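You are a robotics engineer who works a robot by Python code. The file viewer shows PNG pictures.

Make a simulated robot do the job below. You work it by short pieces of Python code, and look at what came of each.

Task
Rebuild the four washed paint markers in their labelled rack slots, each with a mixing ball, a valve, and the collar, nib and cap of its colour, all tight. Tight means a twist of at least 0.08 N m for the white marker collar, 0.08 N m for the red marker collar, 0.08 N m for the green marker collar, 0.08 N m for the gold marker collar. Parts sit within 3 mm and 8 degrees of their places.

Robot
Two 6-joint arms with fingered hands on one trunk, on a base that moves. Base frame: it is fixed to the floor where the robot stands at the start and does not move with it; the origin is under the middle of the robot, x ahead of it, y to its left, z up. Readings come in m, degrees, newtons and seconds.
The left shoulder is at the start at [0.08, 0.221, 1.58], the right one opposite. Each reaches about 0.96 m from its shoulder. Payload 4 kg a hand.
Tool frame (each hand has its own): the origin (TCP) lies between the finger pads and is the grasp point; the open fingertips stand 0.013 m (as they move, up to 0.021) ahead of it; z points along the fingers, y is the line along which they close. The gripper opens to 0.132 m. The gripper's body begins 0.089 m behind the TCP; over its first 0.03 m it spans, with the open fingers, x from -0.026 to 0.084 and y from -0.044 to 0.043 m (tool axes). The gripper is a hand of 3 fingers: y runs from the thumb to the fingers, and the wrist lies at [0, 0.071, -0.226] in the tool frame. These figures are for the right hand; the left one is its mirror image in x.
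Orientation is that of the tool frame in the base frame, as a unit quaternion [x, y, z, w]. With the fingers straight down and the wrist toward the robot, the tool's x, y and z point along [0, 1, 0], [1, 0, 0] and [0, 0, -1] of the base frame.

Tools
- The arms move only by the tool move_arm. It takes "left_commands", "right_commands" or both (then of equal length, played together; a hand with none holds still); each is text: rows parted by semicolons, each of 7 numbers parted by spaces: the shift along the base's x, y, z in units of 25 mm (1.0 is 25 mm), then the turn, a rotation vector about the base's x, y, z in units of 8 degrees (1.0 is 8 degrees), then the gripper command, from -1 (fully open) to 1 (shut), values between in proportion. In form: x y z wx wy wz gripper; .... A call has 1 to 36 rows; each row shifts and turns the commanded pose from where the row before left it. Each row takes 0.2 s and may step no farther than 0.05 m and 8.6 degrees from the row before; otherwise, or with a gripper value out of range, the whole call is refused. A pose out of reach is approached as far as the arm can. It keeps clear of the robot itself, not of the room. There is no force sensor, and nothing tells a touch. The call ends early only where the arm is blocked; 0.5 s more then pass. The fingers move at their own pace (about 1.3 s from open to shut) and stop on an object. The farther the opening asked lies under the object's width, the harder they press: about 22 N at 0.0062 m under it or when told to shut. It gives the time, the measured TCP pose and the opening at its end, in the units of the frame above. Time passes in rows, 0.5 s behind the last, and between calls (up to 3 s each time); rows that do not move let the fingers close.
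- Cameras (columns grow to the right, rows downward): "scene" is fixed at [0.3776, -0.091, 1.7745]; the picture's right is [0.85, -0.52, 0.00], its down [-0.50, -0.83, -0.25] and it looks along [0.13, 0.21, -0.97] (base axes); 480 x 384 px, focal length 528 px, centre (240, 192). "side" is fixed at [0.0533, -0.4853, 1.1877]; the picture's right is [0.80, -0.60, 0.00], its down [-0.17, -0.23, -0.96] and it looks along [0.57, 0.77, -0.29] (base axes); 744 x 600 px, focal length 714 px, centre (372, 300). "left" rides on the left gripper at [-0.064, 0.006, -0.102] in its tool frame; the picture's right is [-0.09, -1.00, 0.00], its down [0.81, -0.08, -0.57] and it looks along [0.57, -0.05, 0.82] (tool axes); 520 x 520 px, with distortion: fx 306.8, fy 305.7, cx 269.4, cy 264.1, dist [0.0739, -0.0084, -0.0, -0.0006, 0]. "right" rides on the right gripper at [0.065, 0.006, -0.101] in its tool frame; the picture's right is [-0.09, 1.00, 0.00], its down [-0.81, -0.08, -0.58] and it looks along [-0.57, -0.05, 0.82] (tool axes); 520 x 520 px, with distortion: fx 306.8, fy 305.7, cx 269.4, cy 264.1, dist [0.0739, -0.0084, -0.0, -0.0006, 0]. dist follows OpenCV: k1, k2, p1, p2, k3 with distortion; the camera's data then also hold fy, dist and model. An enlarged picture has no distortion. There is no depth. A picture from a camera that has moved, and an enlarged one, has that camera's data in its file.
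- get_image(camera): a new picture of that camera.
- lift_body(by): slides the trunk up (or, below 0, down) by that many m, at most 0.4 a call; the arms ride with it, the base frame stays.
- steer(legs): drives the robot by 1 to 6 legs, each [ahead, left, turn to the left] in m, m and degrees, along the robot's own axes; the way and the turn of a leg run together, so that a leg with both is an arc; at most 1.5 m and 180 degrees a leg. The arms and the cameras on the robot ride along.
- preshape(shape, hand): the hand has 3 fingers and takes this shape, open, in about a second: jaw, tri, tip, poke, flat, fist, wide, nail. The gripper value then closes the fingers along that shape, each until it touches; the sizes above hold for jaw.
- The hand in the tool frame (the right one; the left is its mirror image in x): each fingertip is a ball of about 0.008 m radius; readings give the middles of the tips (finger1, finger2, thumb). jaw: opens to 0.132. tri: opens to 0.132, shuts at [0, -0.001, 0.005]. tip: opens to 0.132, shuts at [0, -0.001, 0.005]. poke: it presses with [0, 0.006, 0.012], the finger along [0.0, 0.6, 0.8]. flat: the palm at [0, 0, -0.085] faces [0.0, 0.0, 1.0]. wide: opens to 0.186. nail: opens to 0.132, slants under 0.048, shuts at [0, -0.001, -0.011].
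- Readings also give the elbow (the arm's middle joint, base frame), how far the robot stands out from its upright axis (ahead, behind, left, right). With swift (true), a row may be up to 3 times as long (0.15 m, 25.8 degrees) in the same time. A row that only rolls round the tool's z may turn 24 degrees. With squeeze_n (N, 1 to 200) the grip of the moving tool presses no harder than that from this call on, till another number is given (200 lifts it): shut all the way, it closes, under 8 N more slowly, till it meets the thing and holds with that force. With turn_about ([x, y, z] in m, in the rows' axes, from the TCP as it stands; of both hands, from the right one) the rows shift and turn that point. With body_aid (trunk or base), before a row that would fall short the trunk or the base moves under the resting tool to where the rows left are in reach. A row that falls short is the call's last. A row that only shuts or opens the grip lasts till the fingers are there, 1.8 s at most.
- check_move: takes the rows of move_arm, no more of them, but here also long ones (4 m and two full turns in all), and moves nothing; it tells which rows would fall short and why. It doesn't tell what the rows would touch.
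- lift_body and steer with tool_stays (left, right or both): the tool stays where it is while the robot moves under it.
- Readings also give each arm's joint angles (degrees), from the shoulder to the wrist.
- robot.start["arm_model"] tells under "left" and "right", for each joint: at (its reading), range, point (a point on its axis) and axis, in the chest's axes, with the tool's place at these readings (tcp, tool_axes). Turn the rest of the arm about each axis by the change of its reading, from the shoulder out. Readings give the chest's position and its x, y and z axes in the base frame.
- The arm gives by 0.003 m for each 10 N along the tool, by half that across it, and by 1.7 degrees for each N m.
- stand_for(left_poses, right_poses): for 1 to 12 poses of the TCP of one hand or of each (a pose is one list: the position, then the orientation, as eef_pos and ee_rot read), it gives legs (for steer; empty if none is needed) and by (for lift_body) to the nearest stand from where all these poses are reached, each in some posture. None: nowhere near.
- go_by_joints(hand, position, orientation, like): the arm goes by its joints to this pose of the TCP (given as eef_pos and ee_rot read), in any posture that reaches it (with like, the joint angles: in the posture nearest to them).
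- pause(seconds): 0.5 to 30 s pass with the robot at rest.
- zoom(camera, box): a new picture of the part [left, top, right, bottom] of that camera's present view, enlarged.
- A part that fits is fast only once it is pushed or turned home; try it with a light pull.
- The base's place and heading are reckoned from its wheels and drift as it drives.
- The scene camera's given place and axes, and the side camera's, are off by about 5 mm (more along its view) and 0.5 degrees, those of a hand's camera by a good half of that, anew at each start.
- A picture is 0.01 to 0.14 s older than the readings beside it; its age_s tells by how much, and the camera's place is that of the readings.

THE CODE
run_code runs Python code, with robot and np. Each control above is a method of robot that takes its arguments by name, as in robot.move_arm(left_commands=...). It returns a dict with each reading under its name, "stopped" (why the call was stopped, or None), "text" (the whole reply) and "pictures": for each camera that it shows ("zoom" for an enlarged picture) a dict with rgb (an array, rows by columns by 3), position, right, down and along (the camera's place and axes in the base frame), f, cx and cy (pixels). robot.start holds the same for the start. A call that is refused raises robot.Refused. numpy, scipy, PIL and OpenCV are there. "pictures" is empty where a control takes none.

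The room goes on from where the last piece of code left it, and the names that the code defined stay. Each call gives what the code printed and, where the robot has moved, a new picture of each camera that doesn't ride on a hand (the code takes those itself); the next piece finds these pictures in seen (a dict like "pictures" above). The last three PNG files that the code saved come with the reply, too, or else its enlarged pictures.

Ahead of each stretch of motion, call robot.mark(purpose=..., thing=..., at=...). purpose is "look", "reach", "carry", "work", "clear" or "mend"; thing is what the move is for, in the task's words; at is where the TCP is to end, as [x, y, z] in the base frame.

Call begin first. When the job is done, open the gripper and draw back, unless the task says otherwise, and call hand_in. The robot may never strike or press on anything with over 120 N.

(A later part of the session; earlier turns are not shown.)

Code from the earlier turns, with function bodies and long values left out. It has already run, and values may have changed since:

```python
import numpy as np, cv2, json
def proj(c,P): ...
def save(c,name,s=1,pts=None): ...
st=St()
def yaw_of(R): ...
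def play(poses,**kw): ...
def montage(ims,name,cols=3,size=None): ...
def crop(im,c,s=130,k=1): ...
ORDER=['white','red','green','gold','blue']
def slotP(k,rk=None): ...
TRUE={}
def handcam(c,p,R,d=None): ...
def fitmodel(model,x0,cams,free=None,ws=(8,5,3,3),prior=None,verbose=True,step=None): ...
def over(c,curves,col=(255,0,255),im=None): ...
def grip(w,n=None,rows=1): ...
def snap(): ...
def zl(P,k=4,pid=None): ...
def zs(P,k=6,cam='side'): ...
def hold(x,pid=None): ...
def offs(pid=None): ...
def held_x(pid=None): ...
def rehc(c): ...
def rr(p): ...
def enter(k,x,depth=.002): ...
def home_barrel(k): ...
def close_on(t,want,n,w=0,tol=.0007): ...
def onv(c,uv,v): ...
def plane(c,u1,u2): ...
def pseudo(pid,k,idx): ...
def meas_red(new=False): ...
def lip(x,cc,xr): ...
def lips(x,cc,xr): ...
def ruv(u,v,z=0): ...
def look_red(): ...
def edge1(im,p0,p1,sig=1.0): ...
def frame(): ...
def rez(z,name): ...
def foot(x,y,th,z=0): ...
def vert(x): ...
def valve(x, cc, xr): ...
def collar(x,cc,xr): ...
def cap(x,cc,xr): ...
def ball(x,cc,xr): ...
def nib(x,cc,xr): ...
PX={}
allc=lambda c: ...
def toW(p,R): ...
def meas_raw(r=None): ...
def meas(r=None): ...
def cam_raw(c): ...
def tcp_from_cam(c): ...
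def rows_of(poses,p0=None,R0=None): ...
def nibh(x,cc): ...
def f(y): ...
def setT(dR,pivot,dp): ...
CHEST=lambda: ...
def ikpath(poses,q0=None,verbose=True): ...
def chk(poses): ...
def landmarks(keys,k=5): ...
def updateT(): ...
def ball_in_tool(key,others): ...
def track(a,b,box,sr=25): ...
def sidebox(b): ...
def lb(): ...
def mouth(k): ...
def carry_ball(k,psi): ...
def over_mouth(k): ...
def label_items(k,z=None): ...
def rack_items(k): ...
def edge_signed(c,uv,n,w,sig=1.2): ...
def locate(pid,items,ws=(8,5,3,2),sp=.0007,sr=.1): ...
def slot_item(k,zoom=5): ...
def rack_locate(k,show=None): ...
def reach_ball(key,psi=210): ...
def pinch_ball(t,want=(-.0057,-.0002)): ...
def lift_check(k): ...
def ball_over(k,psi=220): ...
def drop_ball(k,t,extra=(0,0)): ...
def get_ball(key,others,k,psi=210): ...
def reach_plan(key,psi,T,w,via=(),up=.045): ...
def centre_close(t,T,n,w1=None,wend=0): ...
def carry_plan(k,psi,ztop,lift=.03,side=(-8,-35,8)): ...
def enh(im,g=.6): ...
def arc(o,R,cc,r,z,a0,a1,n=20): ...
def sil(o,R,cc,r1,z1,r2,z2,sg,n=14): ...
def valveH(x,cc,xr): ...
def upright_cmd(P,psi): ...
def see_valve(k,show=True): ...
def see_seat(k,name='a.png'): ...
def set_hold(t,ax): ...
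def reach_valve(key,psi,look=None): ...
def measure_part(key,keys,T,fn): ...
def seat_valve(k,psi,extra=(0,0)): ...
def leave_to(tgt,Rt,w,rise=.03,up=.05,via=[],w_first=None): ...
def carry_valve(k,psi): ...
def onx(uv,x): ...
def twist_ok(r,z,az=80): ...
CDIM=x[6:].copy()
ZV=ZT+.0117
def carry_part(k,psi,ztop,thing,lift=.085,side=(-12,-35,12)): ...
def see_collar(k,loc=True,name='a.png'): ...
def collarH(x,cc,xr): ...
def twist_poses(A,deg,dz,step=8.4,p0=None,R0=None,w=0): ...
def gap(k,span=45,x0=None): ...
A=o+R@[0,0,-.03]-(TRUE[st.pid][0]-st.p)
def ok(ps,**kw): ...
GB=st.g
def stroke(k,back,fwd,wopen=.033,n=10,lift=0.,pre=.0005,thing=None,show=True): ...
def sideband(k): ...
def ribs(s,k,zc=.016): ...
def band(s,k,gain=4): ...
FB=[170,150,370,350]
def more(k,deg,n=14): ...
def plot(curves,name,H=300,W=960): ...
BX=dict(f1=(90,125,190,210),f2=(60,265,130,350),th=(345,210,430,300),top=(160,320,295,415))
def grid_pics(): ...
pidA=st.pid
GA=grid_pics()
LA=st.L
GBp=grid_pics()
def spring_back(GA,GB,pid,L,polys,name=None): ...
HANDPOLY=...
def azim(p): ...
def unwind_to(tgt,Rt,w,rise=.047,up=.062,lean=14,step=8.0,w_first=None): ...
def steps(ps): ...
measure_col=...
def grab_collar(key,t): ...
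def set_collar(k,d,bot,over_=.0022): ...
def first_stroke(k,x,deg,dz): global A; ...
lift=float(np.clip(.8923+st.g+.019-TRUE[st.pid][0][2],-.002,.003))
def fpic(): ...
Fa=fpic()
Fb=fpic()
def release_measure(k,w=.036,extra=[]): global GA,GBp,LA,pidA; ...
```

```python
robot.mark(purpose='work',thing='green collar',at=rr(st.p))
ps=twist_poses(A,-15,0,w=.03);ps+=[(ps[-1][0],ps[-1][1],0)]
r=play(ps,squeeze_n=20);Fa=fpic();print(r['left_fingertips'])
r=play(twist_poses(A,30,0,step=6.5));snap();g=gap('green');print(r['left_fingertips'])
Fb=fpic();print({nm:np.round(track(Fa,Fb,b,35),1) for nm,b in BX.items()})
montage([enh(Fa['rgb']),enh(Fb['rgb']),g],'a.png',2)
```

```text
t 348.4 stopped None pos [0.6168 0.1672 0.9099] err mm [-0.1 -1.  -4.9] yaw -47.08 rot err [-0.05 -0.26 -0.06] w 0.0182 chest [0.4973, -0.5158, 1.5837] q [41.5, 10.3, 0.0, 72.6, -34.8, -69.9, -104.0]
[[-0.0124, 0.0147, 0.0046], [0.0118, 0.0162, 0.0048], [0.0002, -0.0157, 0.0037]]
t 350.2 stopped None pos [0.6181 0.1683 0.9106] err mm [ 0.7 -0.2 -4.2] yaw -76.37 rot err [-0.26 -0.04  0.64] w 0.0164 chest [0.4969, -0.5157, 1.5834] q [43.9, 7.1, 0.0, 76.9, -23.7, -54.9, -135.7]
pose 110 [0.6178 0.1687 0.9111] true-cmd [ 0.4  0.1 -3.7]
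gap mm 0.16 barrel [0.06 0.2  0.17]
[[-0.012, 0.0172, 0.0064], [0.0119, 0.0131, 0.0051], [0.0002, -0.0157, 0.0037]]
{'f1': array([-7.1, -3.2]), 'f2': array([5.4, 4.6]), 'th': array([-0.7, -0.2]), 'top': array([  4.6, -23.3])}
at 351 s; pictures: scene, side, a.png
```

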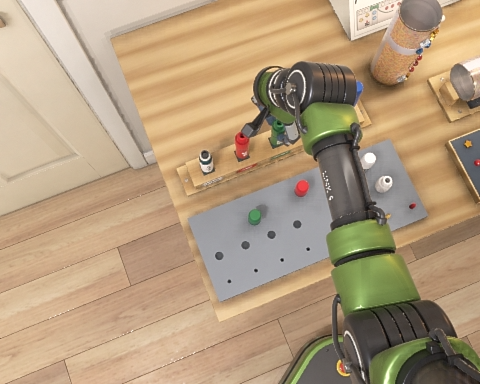

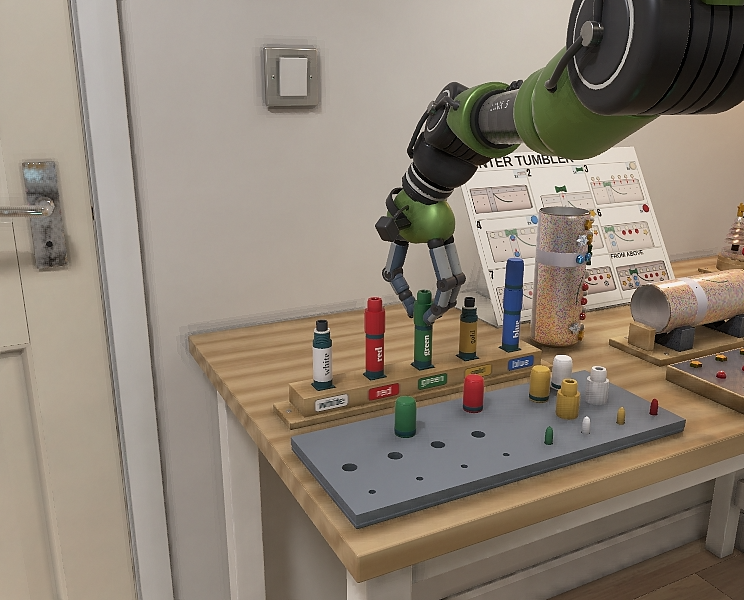

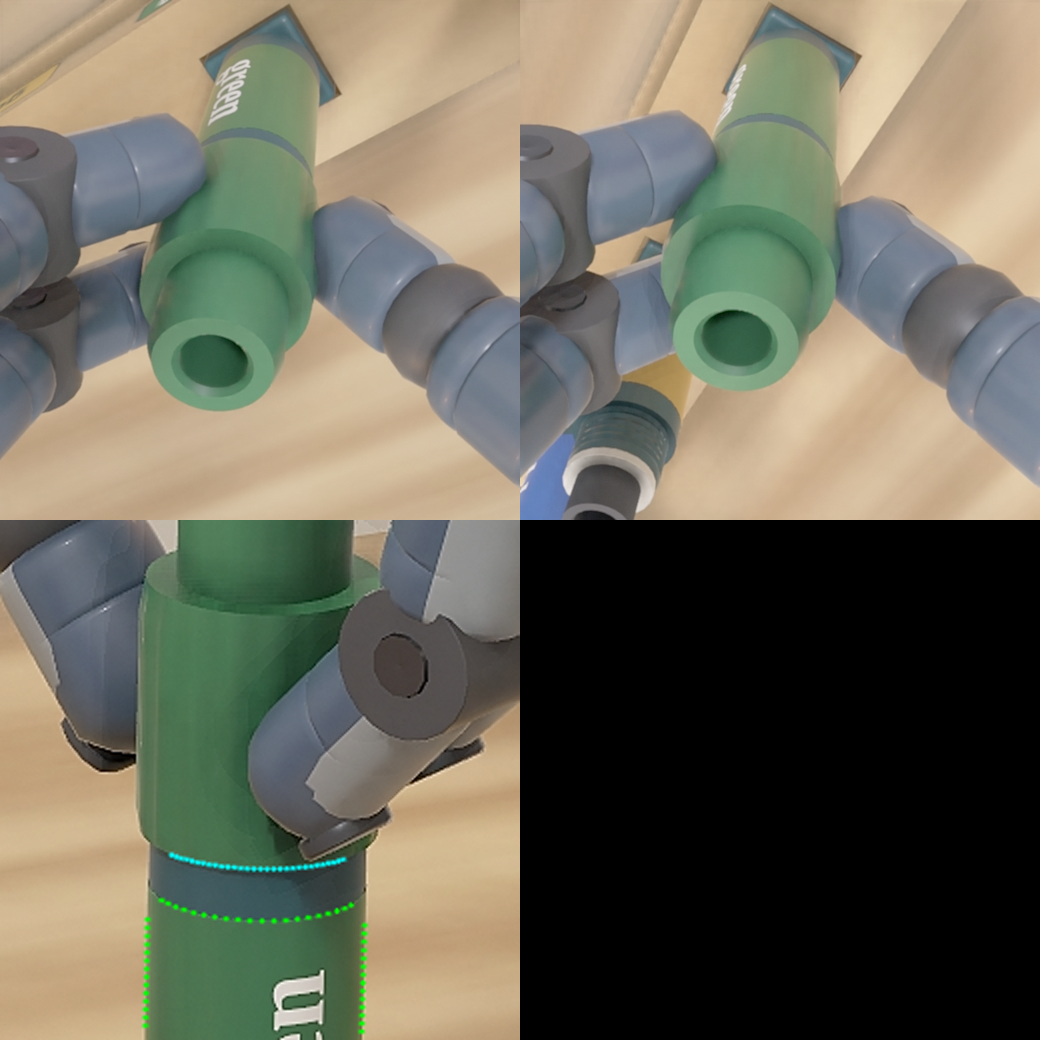

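```python
r=play(twist_poses(A,9,0,step=6.5));snap();g=gap('green');print(r['left_fingertips'])
Fb=fpic();print({nm:np.round(track(Fa,Fb,b,45),1) for nm,b in BX.items()})
release_measure('green',extra=[[(230,0),(520,0),(520,150),(230,150)]])
```

```text
t 351.7 stopped None pos [0.6184 0.1675 0.9111] err mm [ 0.8 -1.1 -3.7] yaw -85.46 rot err [-0.4   0.27  0.54] w 0.0163 chest [0.4972, -0.516, 1.5835] q [44.9, 6.5, 0.0, 77.6, -17.9, -51.6, -147.4]
pose 111 [0.6181 0.168  0.9115] true-cmd [ 0.5 -0.5 -3.3]
gap mm 0.09 barrel [-0.45  0.34 -0.39]
[[-0.0114, 0.0177, 0.0063], [0.0122, 0.0113, 0.0037], [0.0002, -0.0157, 0.0037]]
{'f1': array([-23.8,  -1.1]), 'f2': array([13. ,  6.3]), 'th': array([-1. , -0.7]), 'top': array([  2.6, -38.8])}
pose 112 [0.6181 0.168  0.9115] true-cmd [ 0.5 -0.5 -3.3]
t 353.2 stopped None pos [0.6179 0.1675 0.9108] err mm [ 0.3 -1.1 -4. ] yaw -85.92 rot err [-0.39  0.03  0.09] w 0.0359 chest [0.4967, -0.5162, 1.5834] q [45.0, 6.5, 0.0, 77.5, -17.5, -51.4, -148.1]
pose 113 [0.6169 0.1678 0.9105] true-cmd [-0.7 -0.7 -4.3]
gap mm 0.21 barrel [ 0.23  0.14 -0.06]
n 92 inl 64 shift mm [-0.61 -0.36 -0.38] turn deg [ 0.048 -0.052 -0.445] sd [0.015 0.02  0.01 ]  => twist 0.262 N m
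at 353 s; pictures: scene, side, b.png, a.png
```

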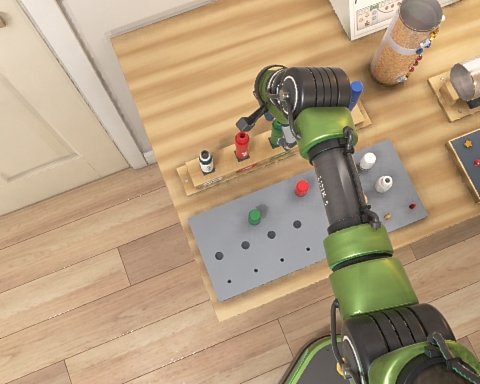

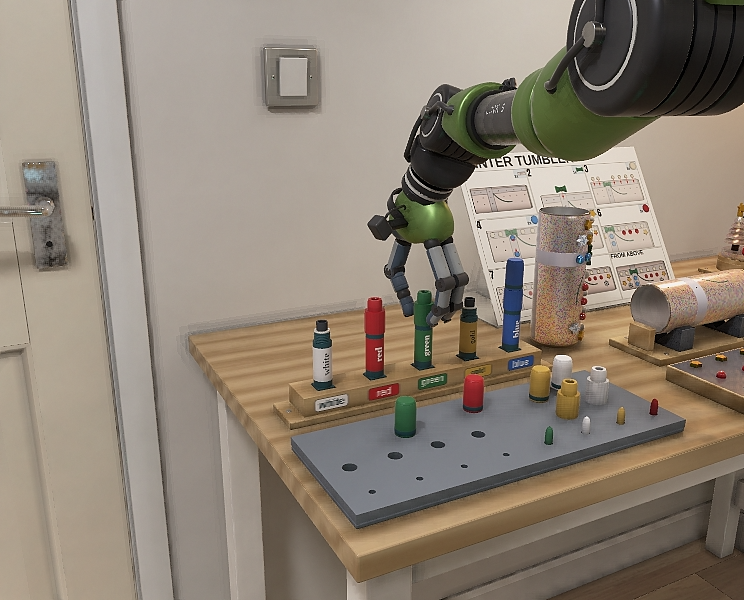

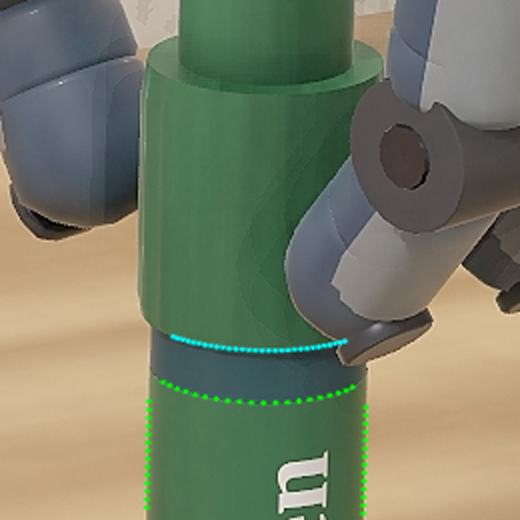

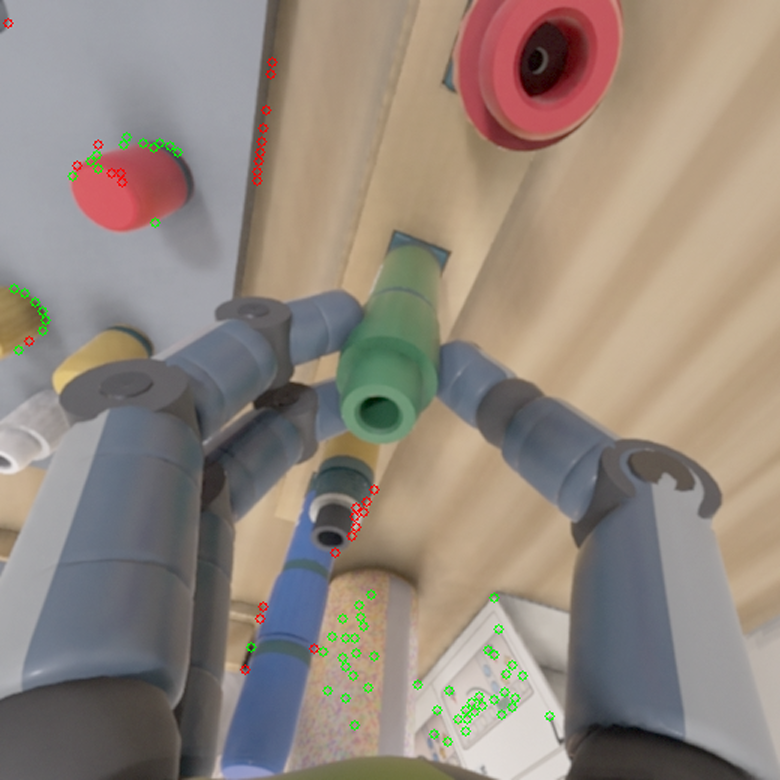

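```python
CT=np.array([0,.0028,-.022]);CAX=np.array([0,.055,-1.])
set_hold(CT,CAX);st.off=np.array([.0002,-.0008,-.0035]);tgt,Rt=upright_cmd(PX['colgold'][:3],140)
for lean in(14,18,22):
    a,b=unwind_to(tgt,Rt,.034,lean=lean,step=7.8,rise=.05);print(lean,len(a),steps(a+b));Q=ikpath(a+b)
for p,R,w in a[::2]: print(np.round(p,3),np.round(R[:,2],2),round(yaw_of(R)),'to blue',round(np.linalg.norm(p[:2]-slotP('blue')[:2]),3))
```

```text
14 30 (np.float64(8.223424117825921), np.float64(0.020570223032958745))
ik err 0.0000 min [  34.   -5.    0.   73.  -37. -113. -144.] max [ 44.   9.   0.  92.  37. -55.  78.] dq [2. 1. 0. 5. 5. 6. 8.]
18 30 (np.float64(8.513245683795645), np.float64(0.020570223032958745))
ik err 0.0000 min [  33.   -6.    0.   73.  -37. -110. -144.] max [ 44.   9.   0.  94.  37. -55.  78.] dq [2. 1. 0. 5. 5. 6. 8.]
22 30 (np.float64(8.862979979745479), np.float64(0.020570223032958745))
ik err 0.0000 min [  33.   -7.    0.   73.  -37. -106. -144.] max [ 44.   9.   0.  96.  37. -55.  78.] dq [2. 2. 0. 5. 5. 6. 8.]
[0.618 0.169 0.926] [ 0.02 -0.06 -1.  ] -82 to blue 0.14
[0.618 0.169 0.961] [ 0.04 -0.05 -1.  ] -67 to blue 0.14
[0.62  0.163 0.966] [ 0.05 -0.04 -1.  ] -51 to blue 0.137
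[0.628 0.141 0.967] [ 0.06 -0.01 -1.  ] -36 to blue 0.127
[0.635 0.121 0.967] [ 0.09  0.06 -0.99] -20 to blue 0.122
[0.641 0.107 0.963] [ 0.12  0.14 -0.98] -5 to blue 0.12
[0.646 0.093 0.956] [ 0.16  0.23 -0.96] 11 to blue 0.121
[0.651 0.08  0.948] [ 0.19  0.3  -0.94] 26 to blue 0.122
[0.656 0.066 0.94 ] [ 0.21  0.35 -0.91] 42 to blue 0.126
[0.662 0.05  0.934] [ 0.22  0.37 -0.9 ] 58 to blue 0.132
[0.67  0.029 0.929] [ 0.21  0.35 -0.91] 73 to blue 0.143
[0.678 0.008 0.924] [ 0.18  0.3  -0.94] 89 to blue 0.156
[ 0.684 -0.008  0.919] [ 0.13  0.24 -0.96] 105 to blue 0.168
[ 0.686 -0.013  0.912] [ 0.07  0.16 -0.99] 120 to blue 0.171
[ 0.686 -0.013  0.904] [-0.02  0.06 -1.  ] 135 to blue 0.171
at 353 s; pictures: none, as the robot has not moved
```

```python
a,b=unwind_to(tgt,Rt,.034,lean=15,step=7.8,rise=.05);print(len(a+b),steps(a+b))
if ok(a+b):
    robot.mark(purpose='reach',thing='gold collar',at=rr(tgt));r=play(a+b)
    t=measure_col('colgold',['capgold'],CT)
```

```text
36 (np.float64(8.289896853215527), np.float64(0.020570223032958745))
t 360.7 stopped None pos [ 0.687  -0.0134  0.8356] err mm [ 1.3 -0.7 -3.7] yaw 140.17 rot err [-0.02  0.19  0.17] w 0.034 chest [0.498, -0.517, 1.5843] q [36.0, -0.9, 0.0, 72.7, 36.6, -81.3, 70.8]
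pose 114 [ 0.686  -0.0146  0.8356] true-cmd [ 0.3 -1.9 -3.7]
locate 114 [ 1.04  0.55 -1.18] [-0.01  0.   -0.  ] med 0.18 inl 0.91 n 140 true-cmd [ 1.32 -1.32 -4.88] [-0.02  0.27  0.19]
colgold in tool mm [  0.29   4.13 -23.3 ] want [  0.    2.8 -22. ] tips [[-0.0122, 0.0253, 0.0052], [0.0118, 0.0244, 0.0052], [0.0002, -0.026, 0.0042]]
at 361 s; pictures: scene, side, a.png
```

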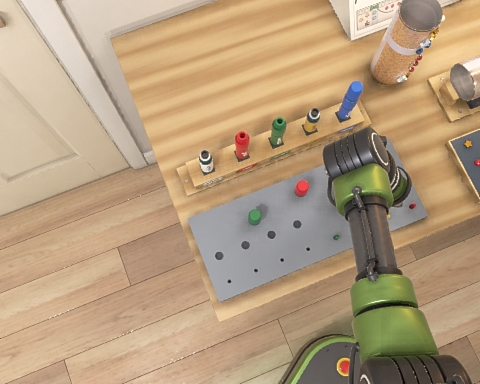

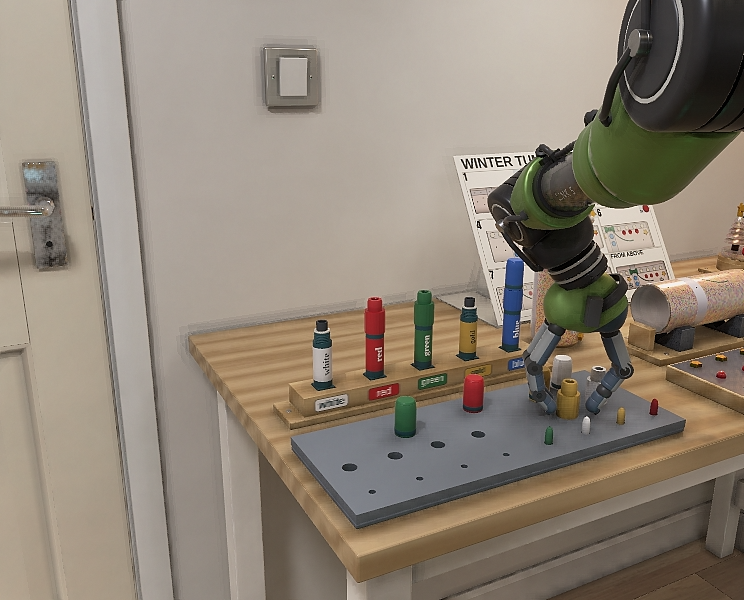

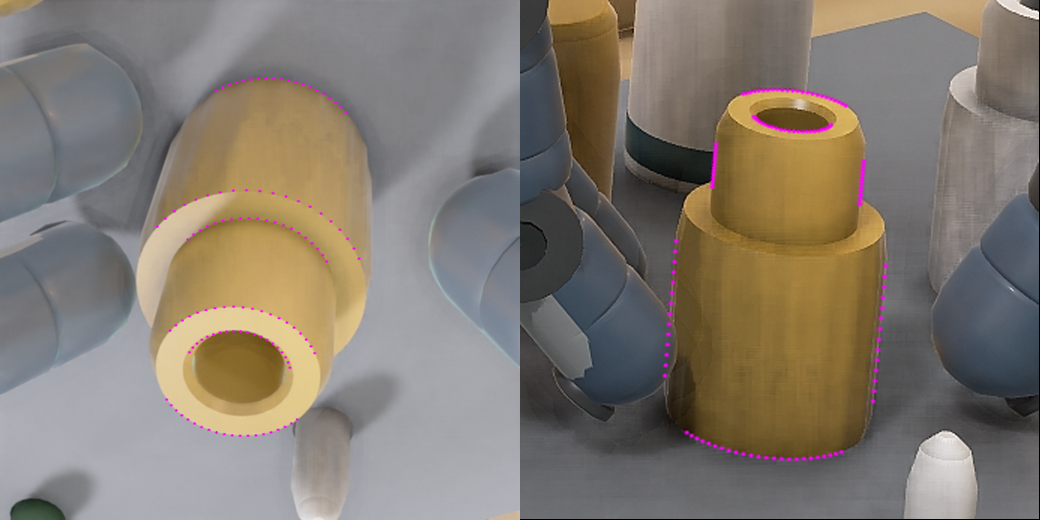

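```python
grab_collar('colgold',t)
st.off=np.array([.0005,-.0008,-.004])
r=carry_part('gold',140,ZV+.003+.042,'gold collar',side=(0,-35,12))
def slots_locate(k,show=None):
    i=ORDER.index(k);it=[slot_item(k)]
    for j in(i-1,i+1):
        if 0<=j<=4:
            u,v=proj(handcam(st.L,*TRUE[st.pid]),slotP(ORDER[j]))[0]
            if 25<u<495 and 20<v<215: it.append(slot_item(ORDER[j],4))
    it=[x for x in it if len(x[1])];locate(st.pid,it,ws=(9,5,3,2))
    if show: montage([over(rehc(x[0]),x[1]) for x in it],show,2)
def see_collar2(k,name='a.png'):
    snap();slots_locate(k,'b.png')
    x=held_x();x[5]=0;x=np.r_[x,CDIM];z=zl(x[:3]+[0,0,-.028],3);s=zs(x[:3]+[0,0,-.035],6);m=mouth(k)
    def M(x,cc,xr):
        if cc['name']=='left': return collarH(x,cc,xr)
        o,R=vert(x);return [arc(o,R,cc,x[12],x[13],-50,50,30),arc(o,R,cc,x[6],0,-60,60),arc(o,R,cc,x[10],x[9],-45,45),sil(o,R,cc,.00905,-.006,.00905,-.012,1,8),sil(o,R,cc,.00905,-.006,.00905,-.012,-1,8)]
    x=fitmodel(M,x,[z,s],free=[0,1,2,3,4],ws=(8,5,3,2),prior=[.002,.002,.001,4,4]+[1]*9);hold(x)
    o,R=vert(x);bot=o+R@[0,0,-.042];print('collar',np.round(x[:5],4),'bottom-mouth mm',np.round((bot-m)*1e3,2),'ht',np.round(st.ht*1e3,2),np.round(st.hR[:,2],3))
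    cv=lambda c:[arc(m,np.eye(3),c,.0115,-.0178,-60,60)]+([arc(m,np.eye(3),c,.00935,0,-60,60)] if bot[2]>m[2]+.004 else [])
    c=proj(s,x[:3]+[0,0,-.035])[0]
    montage([over(z,cv(z),(0,255,0),over(z,M(x,z,x),(0,255,255),im=enh(z['rgb']))),crop(over(s,cv(s),(0,255,0),over(s,M(x,s,x),(0,255,255))),c,173,1.5)],name,2)
    return x,bot
if r: x,bot=see_collar2('gold')
```

```text
shift [-1.15  0.58  1.38]
t 362.6 stopped None pos [ 0.6858 -0.0145  0.8363] err mm [ 1.2 -2.4 -4.4] yaw 140.17 rot err [0.04 0.34 0.18] w 0.0193 chest [0.498, -0.5169, 1.5843] q [36.2, -1.0, 0.0, 73.0, 36.6, -81.6, 70.8]
[[-0.0123, 0.0164, 0.0044], [0.0121, 0.0162, 0.0049], [0.0004, -0.0181, 0.003]]
pose 115 [ 0.6852 -0.0142  0.8361] true-cmd [ 0.6 -2.  -4.6]
    left n 120 / 120 med 0.24 inl 0.93
[  0.44   2.95 -21.69] [-0.006  0.066 -0.998]
t 365.5 stopped None pos [0.6881 0.1545 0.9399] err mm [ 0.7 -1.3 -3.1] yaw 140.12 rot err [-0.15  0.07  0.13] w 0.0179 chest [0.4964, -0.5165, 1.5835] q [45.3, 19.2, 0.0, 65.3, 34.4, -96.4, 70.4]
[[-0.0123, 0.0164, 0.0044], [0.0121, 0.0162, 0.0049], [0.0, -0.0171, 0.0023]]
pose 116 [0.6873 0.1545 0.94  ] true-cmd [-0.  -1.2 -2.9]
locate 116 [ 0.46 -0.54  0.01] [-0.02 -0.02  0.04] med 0.24 inl 1.00 n 88 true-cmd [ 0.43 -1.77 -2.87] [-0.11  0.09  0.21]
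    left n 120 / 120 med 0.24 inl 0.95
    side n 77 / 86 med 0.46 inl 0.70
collar [ 0.6858  0.1548  0.9622  0.3724 -1.2297] bottom-mouth mm [ 0.34 -0.43 16.16] ht [  0.5    3.5  -21.98] [ 0.01   0.078 -0.997]
at 366 s; pictures: scene, side, b.png, a.png
```

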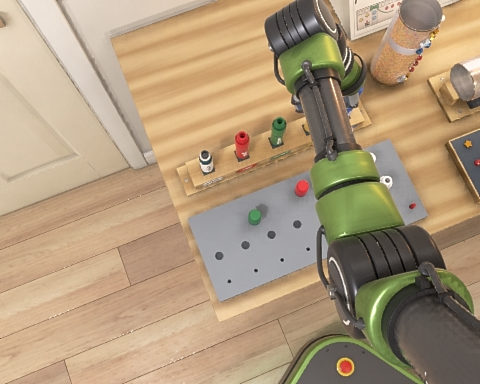

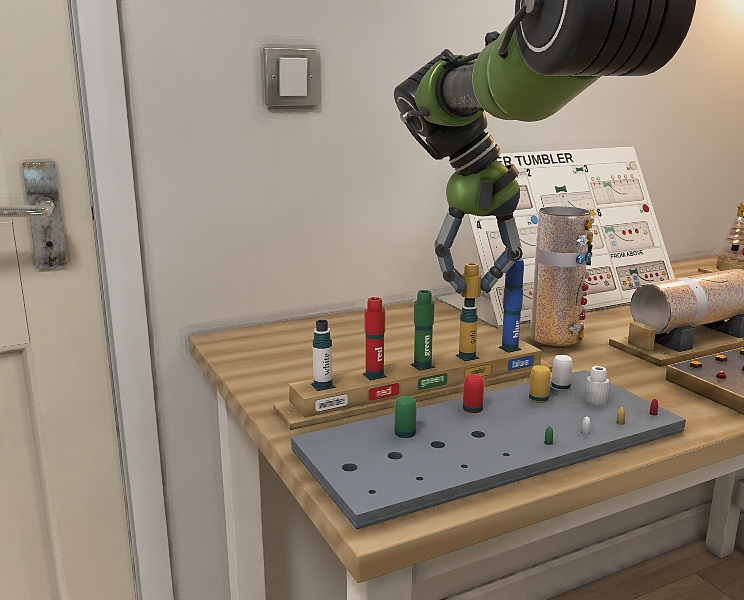

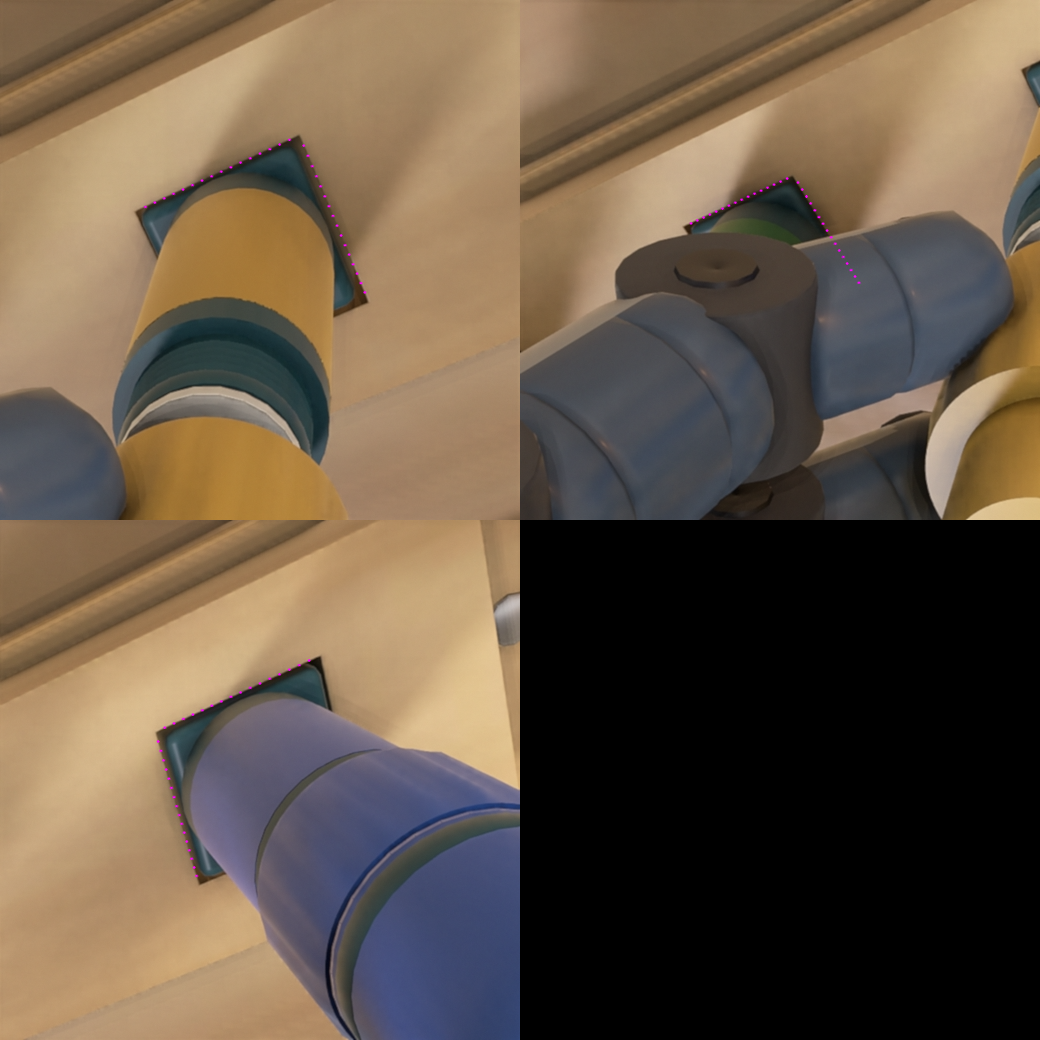

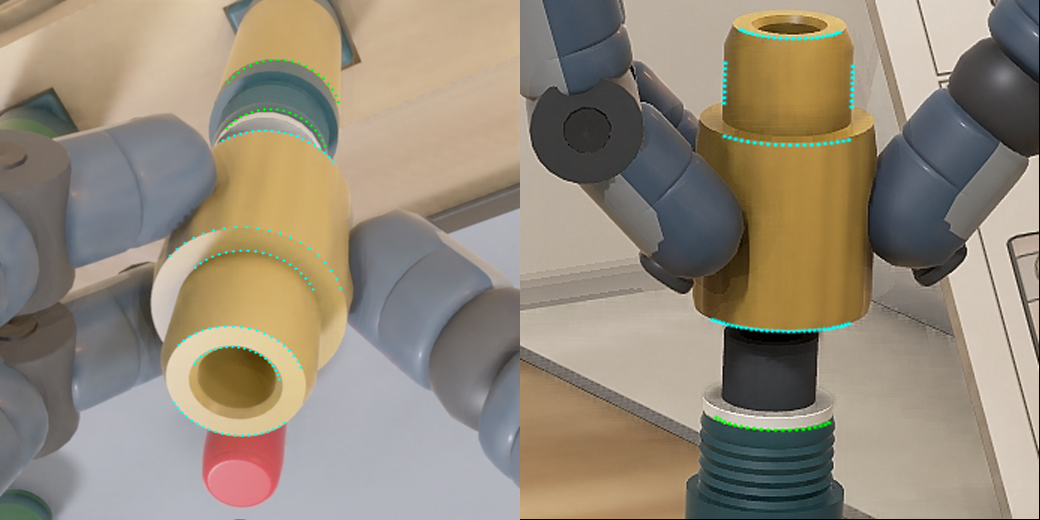

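```python
def set_collar(k,psi,extra,see,over_=.0022):
    offs();m=mouth(k)+np.r_[extra,0];h0=bot[2]-m[2];p1,R1=upright_cmd(m+[0,0,h0+.042],psi);D=h0+.0059+over_
    print('shift',np.round((p1-st.p)*1e3,2))
    robot.mark(purpose='carry',thing=k+' collar',at=rr(p1-[0,0,D]))
    r=play([(p1-[0,0,h*D],R1,0) for h in(.08,.26,.45,.58,.7,.83,.94,1,1)]);print(r['left_fingertips'])
    return see(k)
x,bot=set_collar('gold',140,(-.0004,.0002),see_collar2)
```

```text
shift [-0.32  0.76 -0.02]
t 367.6 stopped None pos [0.6878 0.1564 0.9175] err mm [ 0.7 -0.1 -1.2] yaw 140.17 rot err [-0.05  0.23  0.38] w 0.0179 chest [0.4966, -0.5164, 1.5826] q [44.9, 21.3, 0.0, 58.3, 33.1, -92.7, 68.6]
[[-0.0123, 0.0164, 0.0044], [0.0121, 0.0162, 0.0049], [0.0, -0.0171, 0.0023]]
pose 117 [0.6868 0.1564 0.9175] true-cmd [-0.3 -0.1 -1.1]
locate 117 [ 0.55 -0.71  0.25] [-0.02 -0.01  0.02] med 0.19 inl 1.00 n 64 true-cmd [ 0.26 -0.79 -0.88] [0.03 0.22 0.36]
    left n 120 / 120 med 0.24 inl 0.96
    side n 77 / 86 med 0.43 inl 0.64
collar [ 0.6857  0.1571  0.9406 -0.6874 -0.0625] bottom-mouth mm [-0.58  1.08 -5.44] ht [  0.22   3.93 -22.61] [ 0.001  0.089 -0.996]
at 368 s; pictures: scene, side, b.png, a.png
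```

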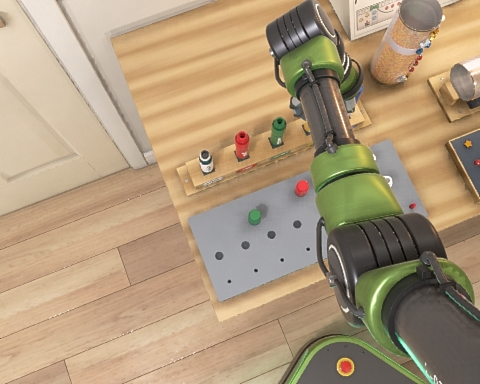

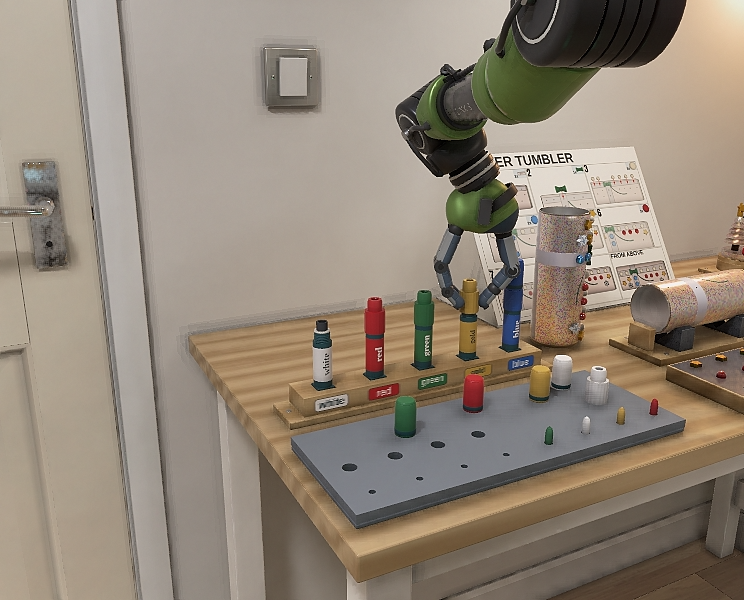

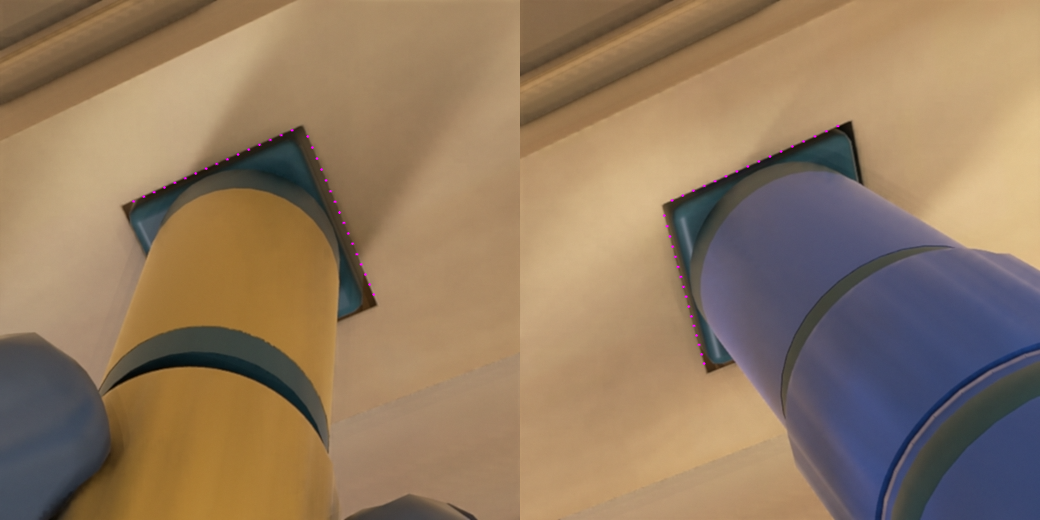

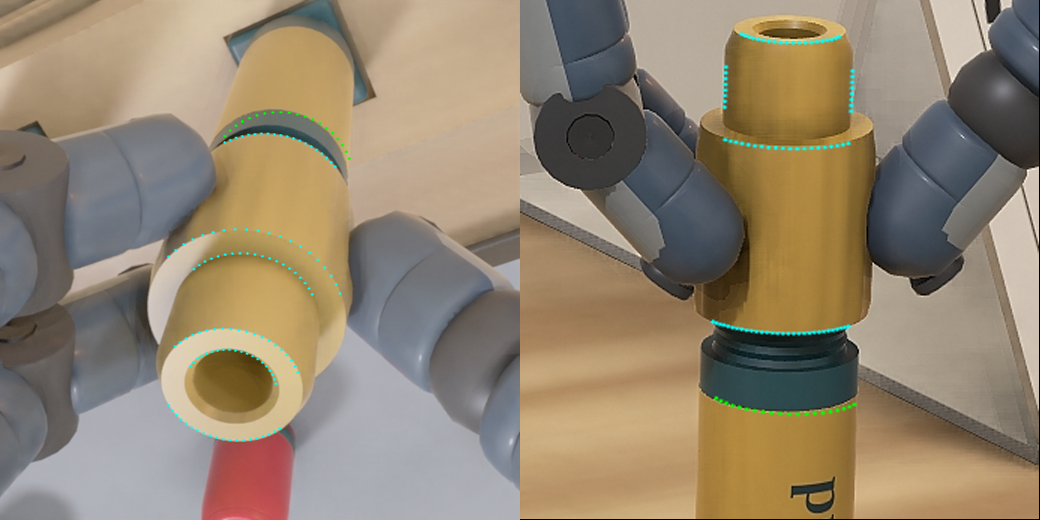

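```python
BL0=zs(slotP('blue')+[0,0,.11],6)
first_stroke('gold',x,240,.0008)
BL1=zs(slotP('blue')+[0,0,.11],6);montage([BL0,BL1],'b.png',2)
```

```text
gap mm 6.24 barrel [ 0.07  1.45 -0.05]
ik err 0.0000 min [  33.   10.    0.   45.  -36. -111. -157.] max [ 44.  30.   0.  75.  32. -51.  63.] dq [ 1.  1.  0.  2.  5.  5. 11.]
29 (np.float64(8.42105263157898), np.float64(0.000272829703000792))
t 373.9 stopped None pos [0.6857 0.1588 0.9167] err mm [ 0.1 -0.6 -1.2] yaw -99.69 rot err [-0.1   0.08  0.51] w 0.0175 chest [0.4967, -0.5162, 1.5826] q [37.7, 9.6, 0.0, 74.7, -13.0, -50.7, -156.5]
[[-0.0122, 0.0152, 0.0046], [0.012, 0.0147, 0.0057], [0.0003, -0.019, 0.0041]]
pose 118 [0.6861 0.1591 0.9168] true-cmd [ 0.5 -0.2 -1.1]
gap mm 4.93 barrel [ 0.2   1.82 -0.03]
at 374 s; pictures: scene, side, a.png, b.png
```

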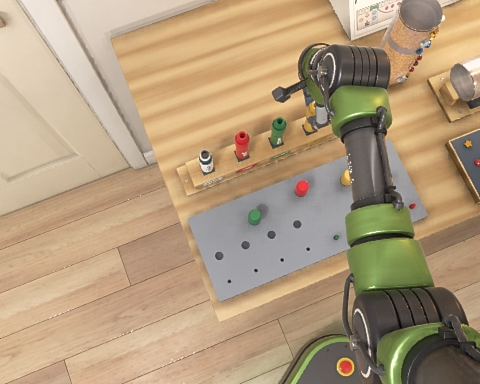

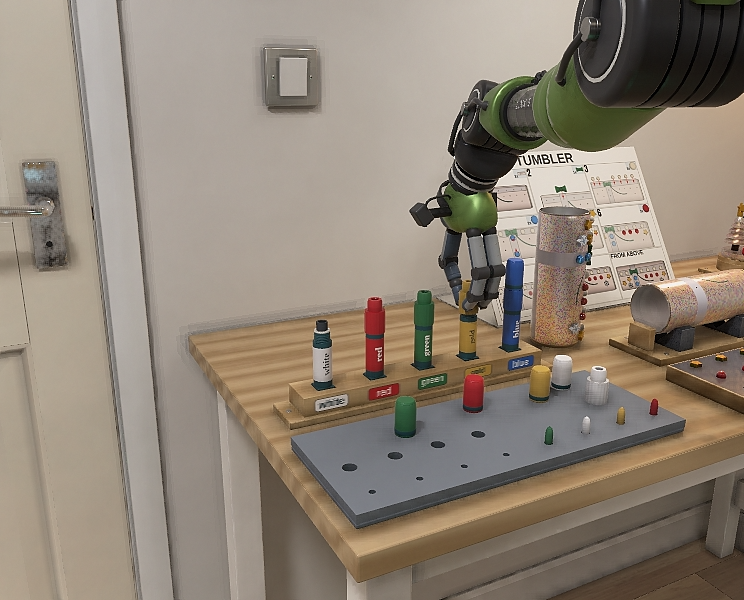

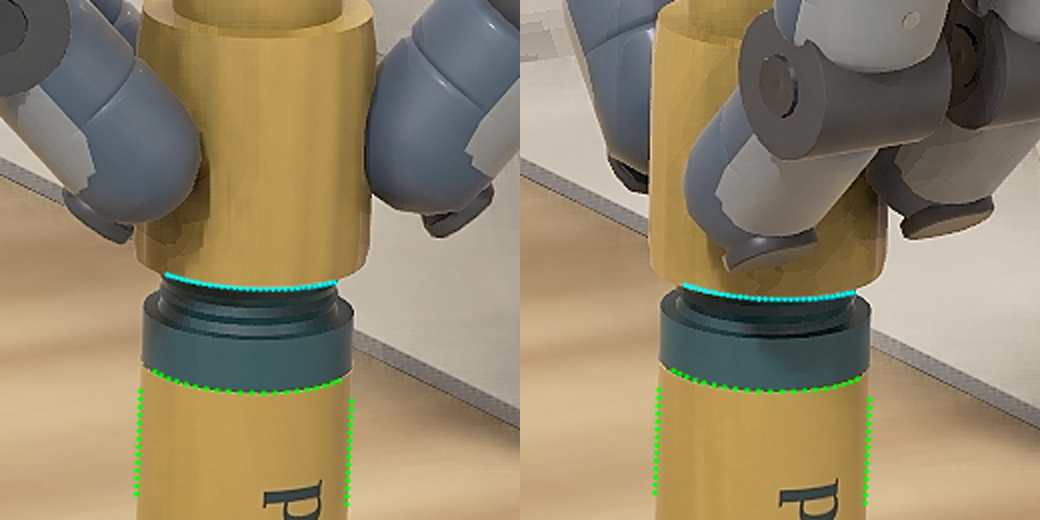

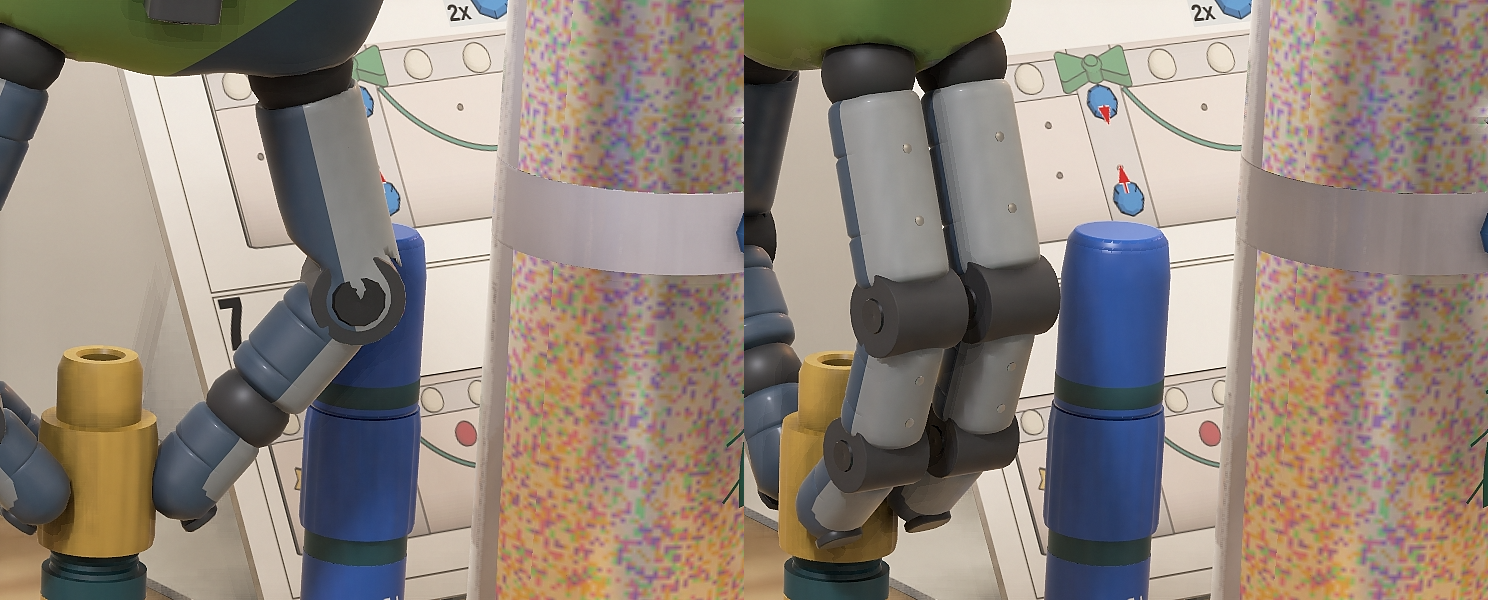

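```python
def stroke(k,back,fwd,wopen=.033,n=10,lift=0.,pre=.0005,show=True,shift=(0,0)):
    global A
    robot.mark(purpose='work',thing=k+' collar',at=rr(st.p))
    sh=np.r_[shift,0];A=A+sh;p=st.p+[0,0,lift]+sh;ps=[(p,st.R,wopen)]+twist_poses(A,-back,0,step=8.5,p0=p,w=wopen)
    ps[-1]=(ps[-1][0],ps[-1][1],wopen-.005)
    assert len(ps)<=36,len(ps)
    if not ok(ps): return
    r=play(ps)
    if r['stopped']: return
    g=st.g;g0=gap(k);st.g=g
    tw=twist_poses(A,fwd,min(fwd/360*.002,max(0,g-.0002))+pre,step=8.5);ps=[(st.p,st.R,0)]+tw
    assert len(ps)<=36,len(ps)
    if not ok(ps): return
    r=play(ps,squeeze_n=n);print(r['left_fingertips']);snap();st.g=max(GB,g-fwd/360*.002);g1=gap(k)
    if show: montage([g0,g1],'a.png',2)
    return r
def lift_for(hg=.020): return float(np.clip(.8923+st.g+hg-TRUE[st.pid][0][2],-.002,.003))
r=stroke('gold',240,240,wopen=.031,lift=.0018,pre=.0003,shift=(.0002,-.0008))
BL2=zs(slotP('blue')+[0,0,.11],6);print('blue moved px',track(BL1,BL2,(320,215,430,270)))
if r and 3.3e-3<st.g<3.9e-3: r=stroke('gold',240,240,wopen=.031,lift=lift_for(),pre=.0003)
BL2=zs(slotP('blue')+[0,0,.11],6);print('blue moved px',track(BL1,BL2,(320,215,430,270)))
```

```text
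t 380.5 stopped None pos [0.6875 0.1557 0.9173] err mm [ 0.2 -0.  -2.4] yaw 140.17 rot err [-0.2   0.28  0.38] w 0.0266 chest [0.4974, -0.5139, 1.5831] q [44.9, 21.3, 0.0, 58.2, 33.2, -92.8, 68.6]
gap mm 4.87 barrel [ 0.17  0.49 -0.1 ]
t 387.2 stopped None pos [0.6858 0.1592 0.9158] err mm [-0.   0.6 -2.2] yaw -99.81 rot err [-0.2   0.31  0.38] w 0.0174 chest [0.4974, -0.5144, 1.5831] q [37.6, 9.5, 0.0, 74.5, -13.1, -50.6, -156.5]
[[-0.0117, 0.017, 0.0046], [0.0123, 0.0168, 0.0051], [-0.0003, -0.0165, 0.0038]]
pose 119 [0.6857 0.1592 0.915 ] true-cmd [-0.1  0.7 -3. ]
gap mm 3.56 barrel [-0.08  0.39 -0.32]
blue moved px [0.0203 0.011 ]
t 394.6 stopped None pos [0.6874 0.154  0.9137] err mm [ 0.1 -1.7 -5.2] yaw 139.91 rot err [-0.15  0.44  0.13] w 0.025 chest [0.4973, -0.5141, 1.5831] q [44.8, 21.3, 0.0, 57.9, 33.0, -92.5, 68.5]
gap mm 3.58 barrel [ 0.28  0.3  -0.18]
t 401.3 stopped None pos [0.6858 0.1578 0.9131] err mm [-0.  -0.8 -4.2] yaw -99.93 rot err [-0.24 -0.15  0.28] w 0.0177 chest [0.4979, -0.516, 1.5846] q [37.7, 9.4, 0.0, 74.2, -12.7, -49.9, -156.5]
[[-0.0127, 0.0166, 0.0046], [0.0125, 0.0157, 0.0049], [0.0002, -0.0168, 0.0043]]
pose 120 [0.6858 0.1584 0.9127] true-cmd [ 0.  -0.1 -4.6]
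gap mm 2.28 barrel [ 0.1   0.41 -0.18]
blue moved px [0.0216 0.0114]
at 401 s; pictures: scene, side, a.png
```

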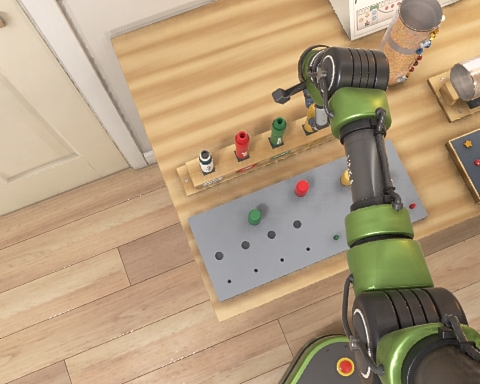

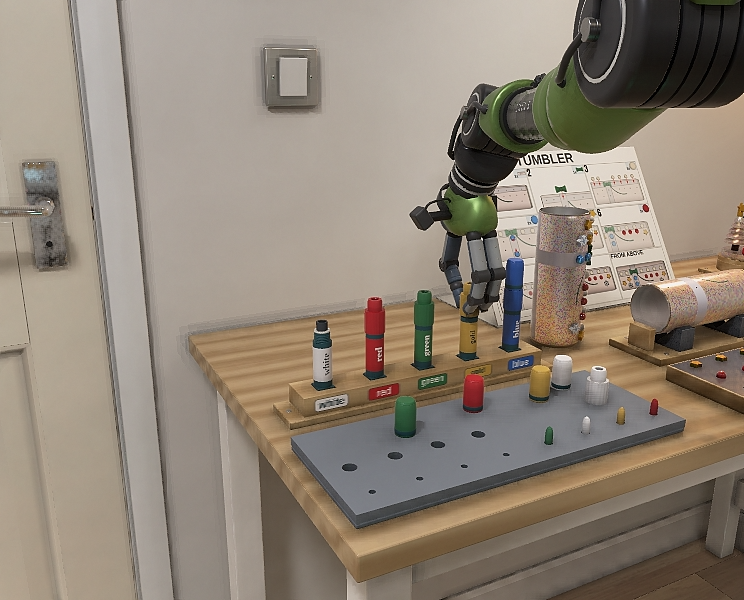

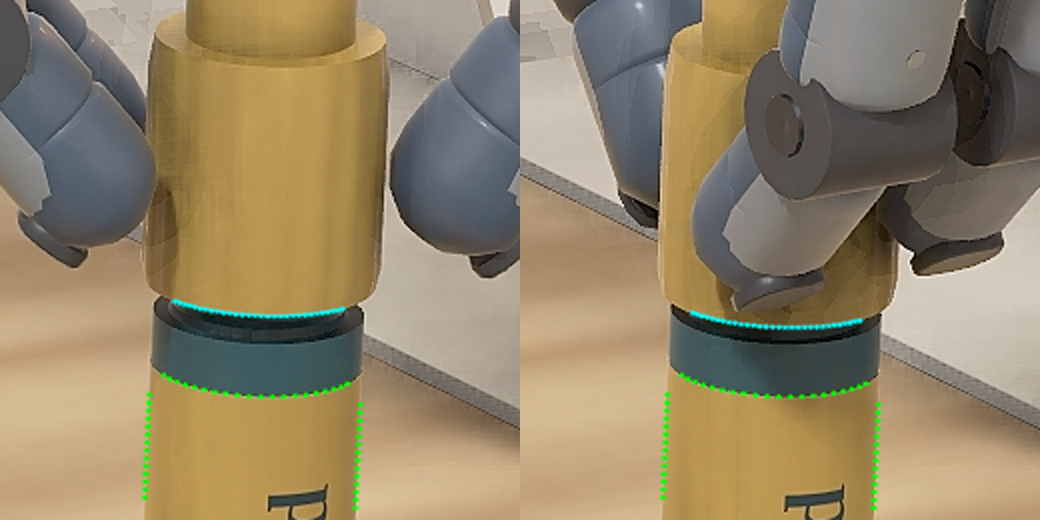

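```python
r=stroke('gold',220,220,wopen=.031,lift=lift_for(),pre=.0003)
Fa=fpic()
if r and .8e-3<st.g<1.3e-3:
    r=stroke('gold',218,197,wopen=.031,n=20,lift=lift_for(),pre=0,show=False)
    Fb=fpic();print({nm:np.round(track(Fa,Fb,b,45),1) for nm,b in BX.items()})
    montage([enh(Fa['rgb']),enh(Fb['rgb'])],'b.png',2)
BL2=zs(slotP('blue')+[0,0,.11],6);print('blue moved px',track(BL1,BL2,(350,215,430,270)))
```

```text
t 407.5 stopped None pos [0.6876 0.154  0.9138] err mm [ 0.7 -1.3 -5.4] yaw 120.00 rot err [-0.23  0.19  0.22] w 0.026 chest [0.498, -0.5155, 1.5846] q [43.8, 24.8, 0.0, 52.3, 27.4, -100.1, 51.3]
gap mm 2.23 barrel [ 0.21  0.23 -0.22]
t 413.9 stopped None pos [0.6867 0.1588 0.9114] err mm [ 0.9  0.2 -6.3] yaw -100.16 rot err [-0.13 -0.28  0.06] w 0.0181 chest [0.498, -0.516, 1.5846] q [37.9, 9.5, 0.0, 74.0, -12.4, -49.6, -157.0]
[[-0.0122, 0.0167, 0.0054], [0.0124, 0.017, 0.0049], [-0.0004, -0.0155, 0.0036]]
pose 121 [0.6859 0.1596 0.9118] true-cmd [ 0.1  1.  -5.8]
gap mm 1.06 barrel [-0.01  0.5  -0.21]
t 420.1 stopped None pos [0.6863 0.1554 0.912 ] err mm [-0.5  0.2 -7.2] yaw 118.22 rot err [-0.16  0.28  0.44] w 0.0249 chest [0.4967, -0.5148, 1.5837] q [43.7, 24.9, 0.0, 52.0, 26.6, -100.6, 49.6]
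gap mm 1.06 barrel [ 0.09  0.41 -0.25]
t 426.2 stopped None pos [0.6873 0.1578 0.9129] err mm [ 2.2 -0.7 -5.5] yaw -78.56 rot err [-0.1   0.19  0.64] w 0.0164 chest [0.4976, -0.5162, 1.5844] q [35.3, 11.1, 0.0, 72.2, -26.8, -57.8, -128.8]
[[-0.0118, 0.0169, 0.006], [0.0125, 0.0102, 0.004], [-0.0003, -0.0171, 0.0028]]
pose 122 [0.6872 0.1581 0.9132] true-cmd [ 2.1 -0.4 -5.1]
gap mm 0.16 barrel [0.08 1.56 0.73]
{'f1': array([-5.7, -5.2]), 'f2': array([-45. ,   8.7]), 'th': array([4.8, 2.4]), 'top': array([ 14.1, -28.8])}
blue moved px [0.0107 0.0138]
at 426 s; pictures: scene, side, a.png, b.png
```

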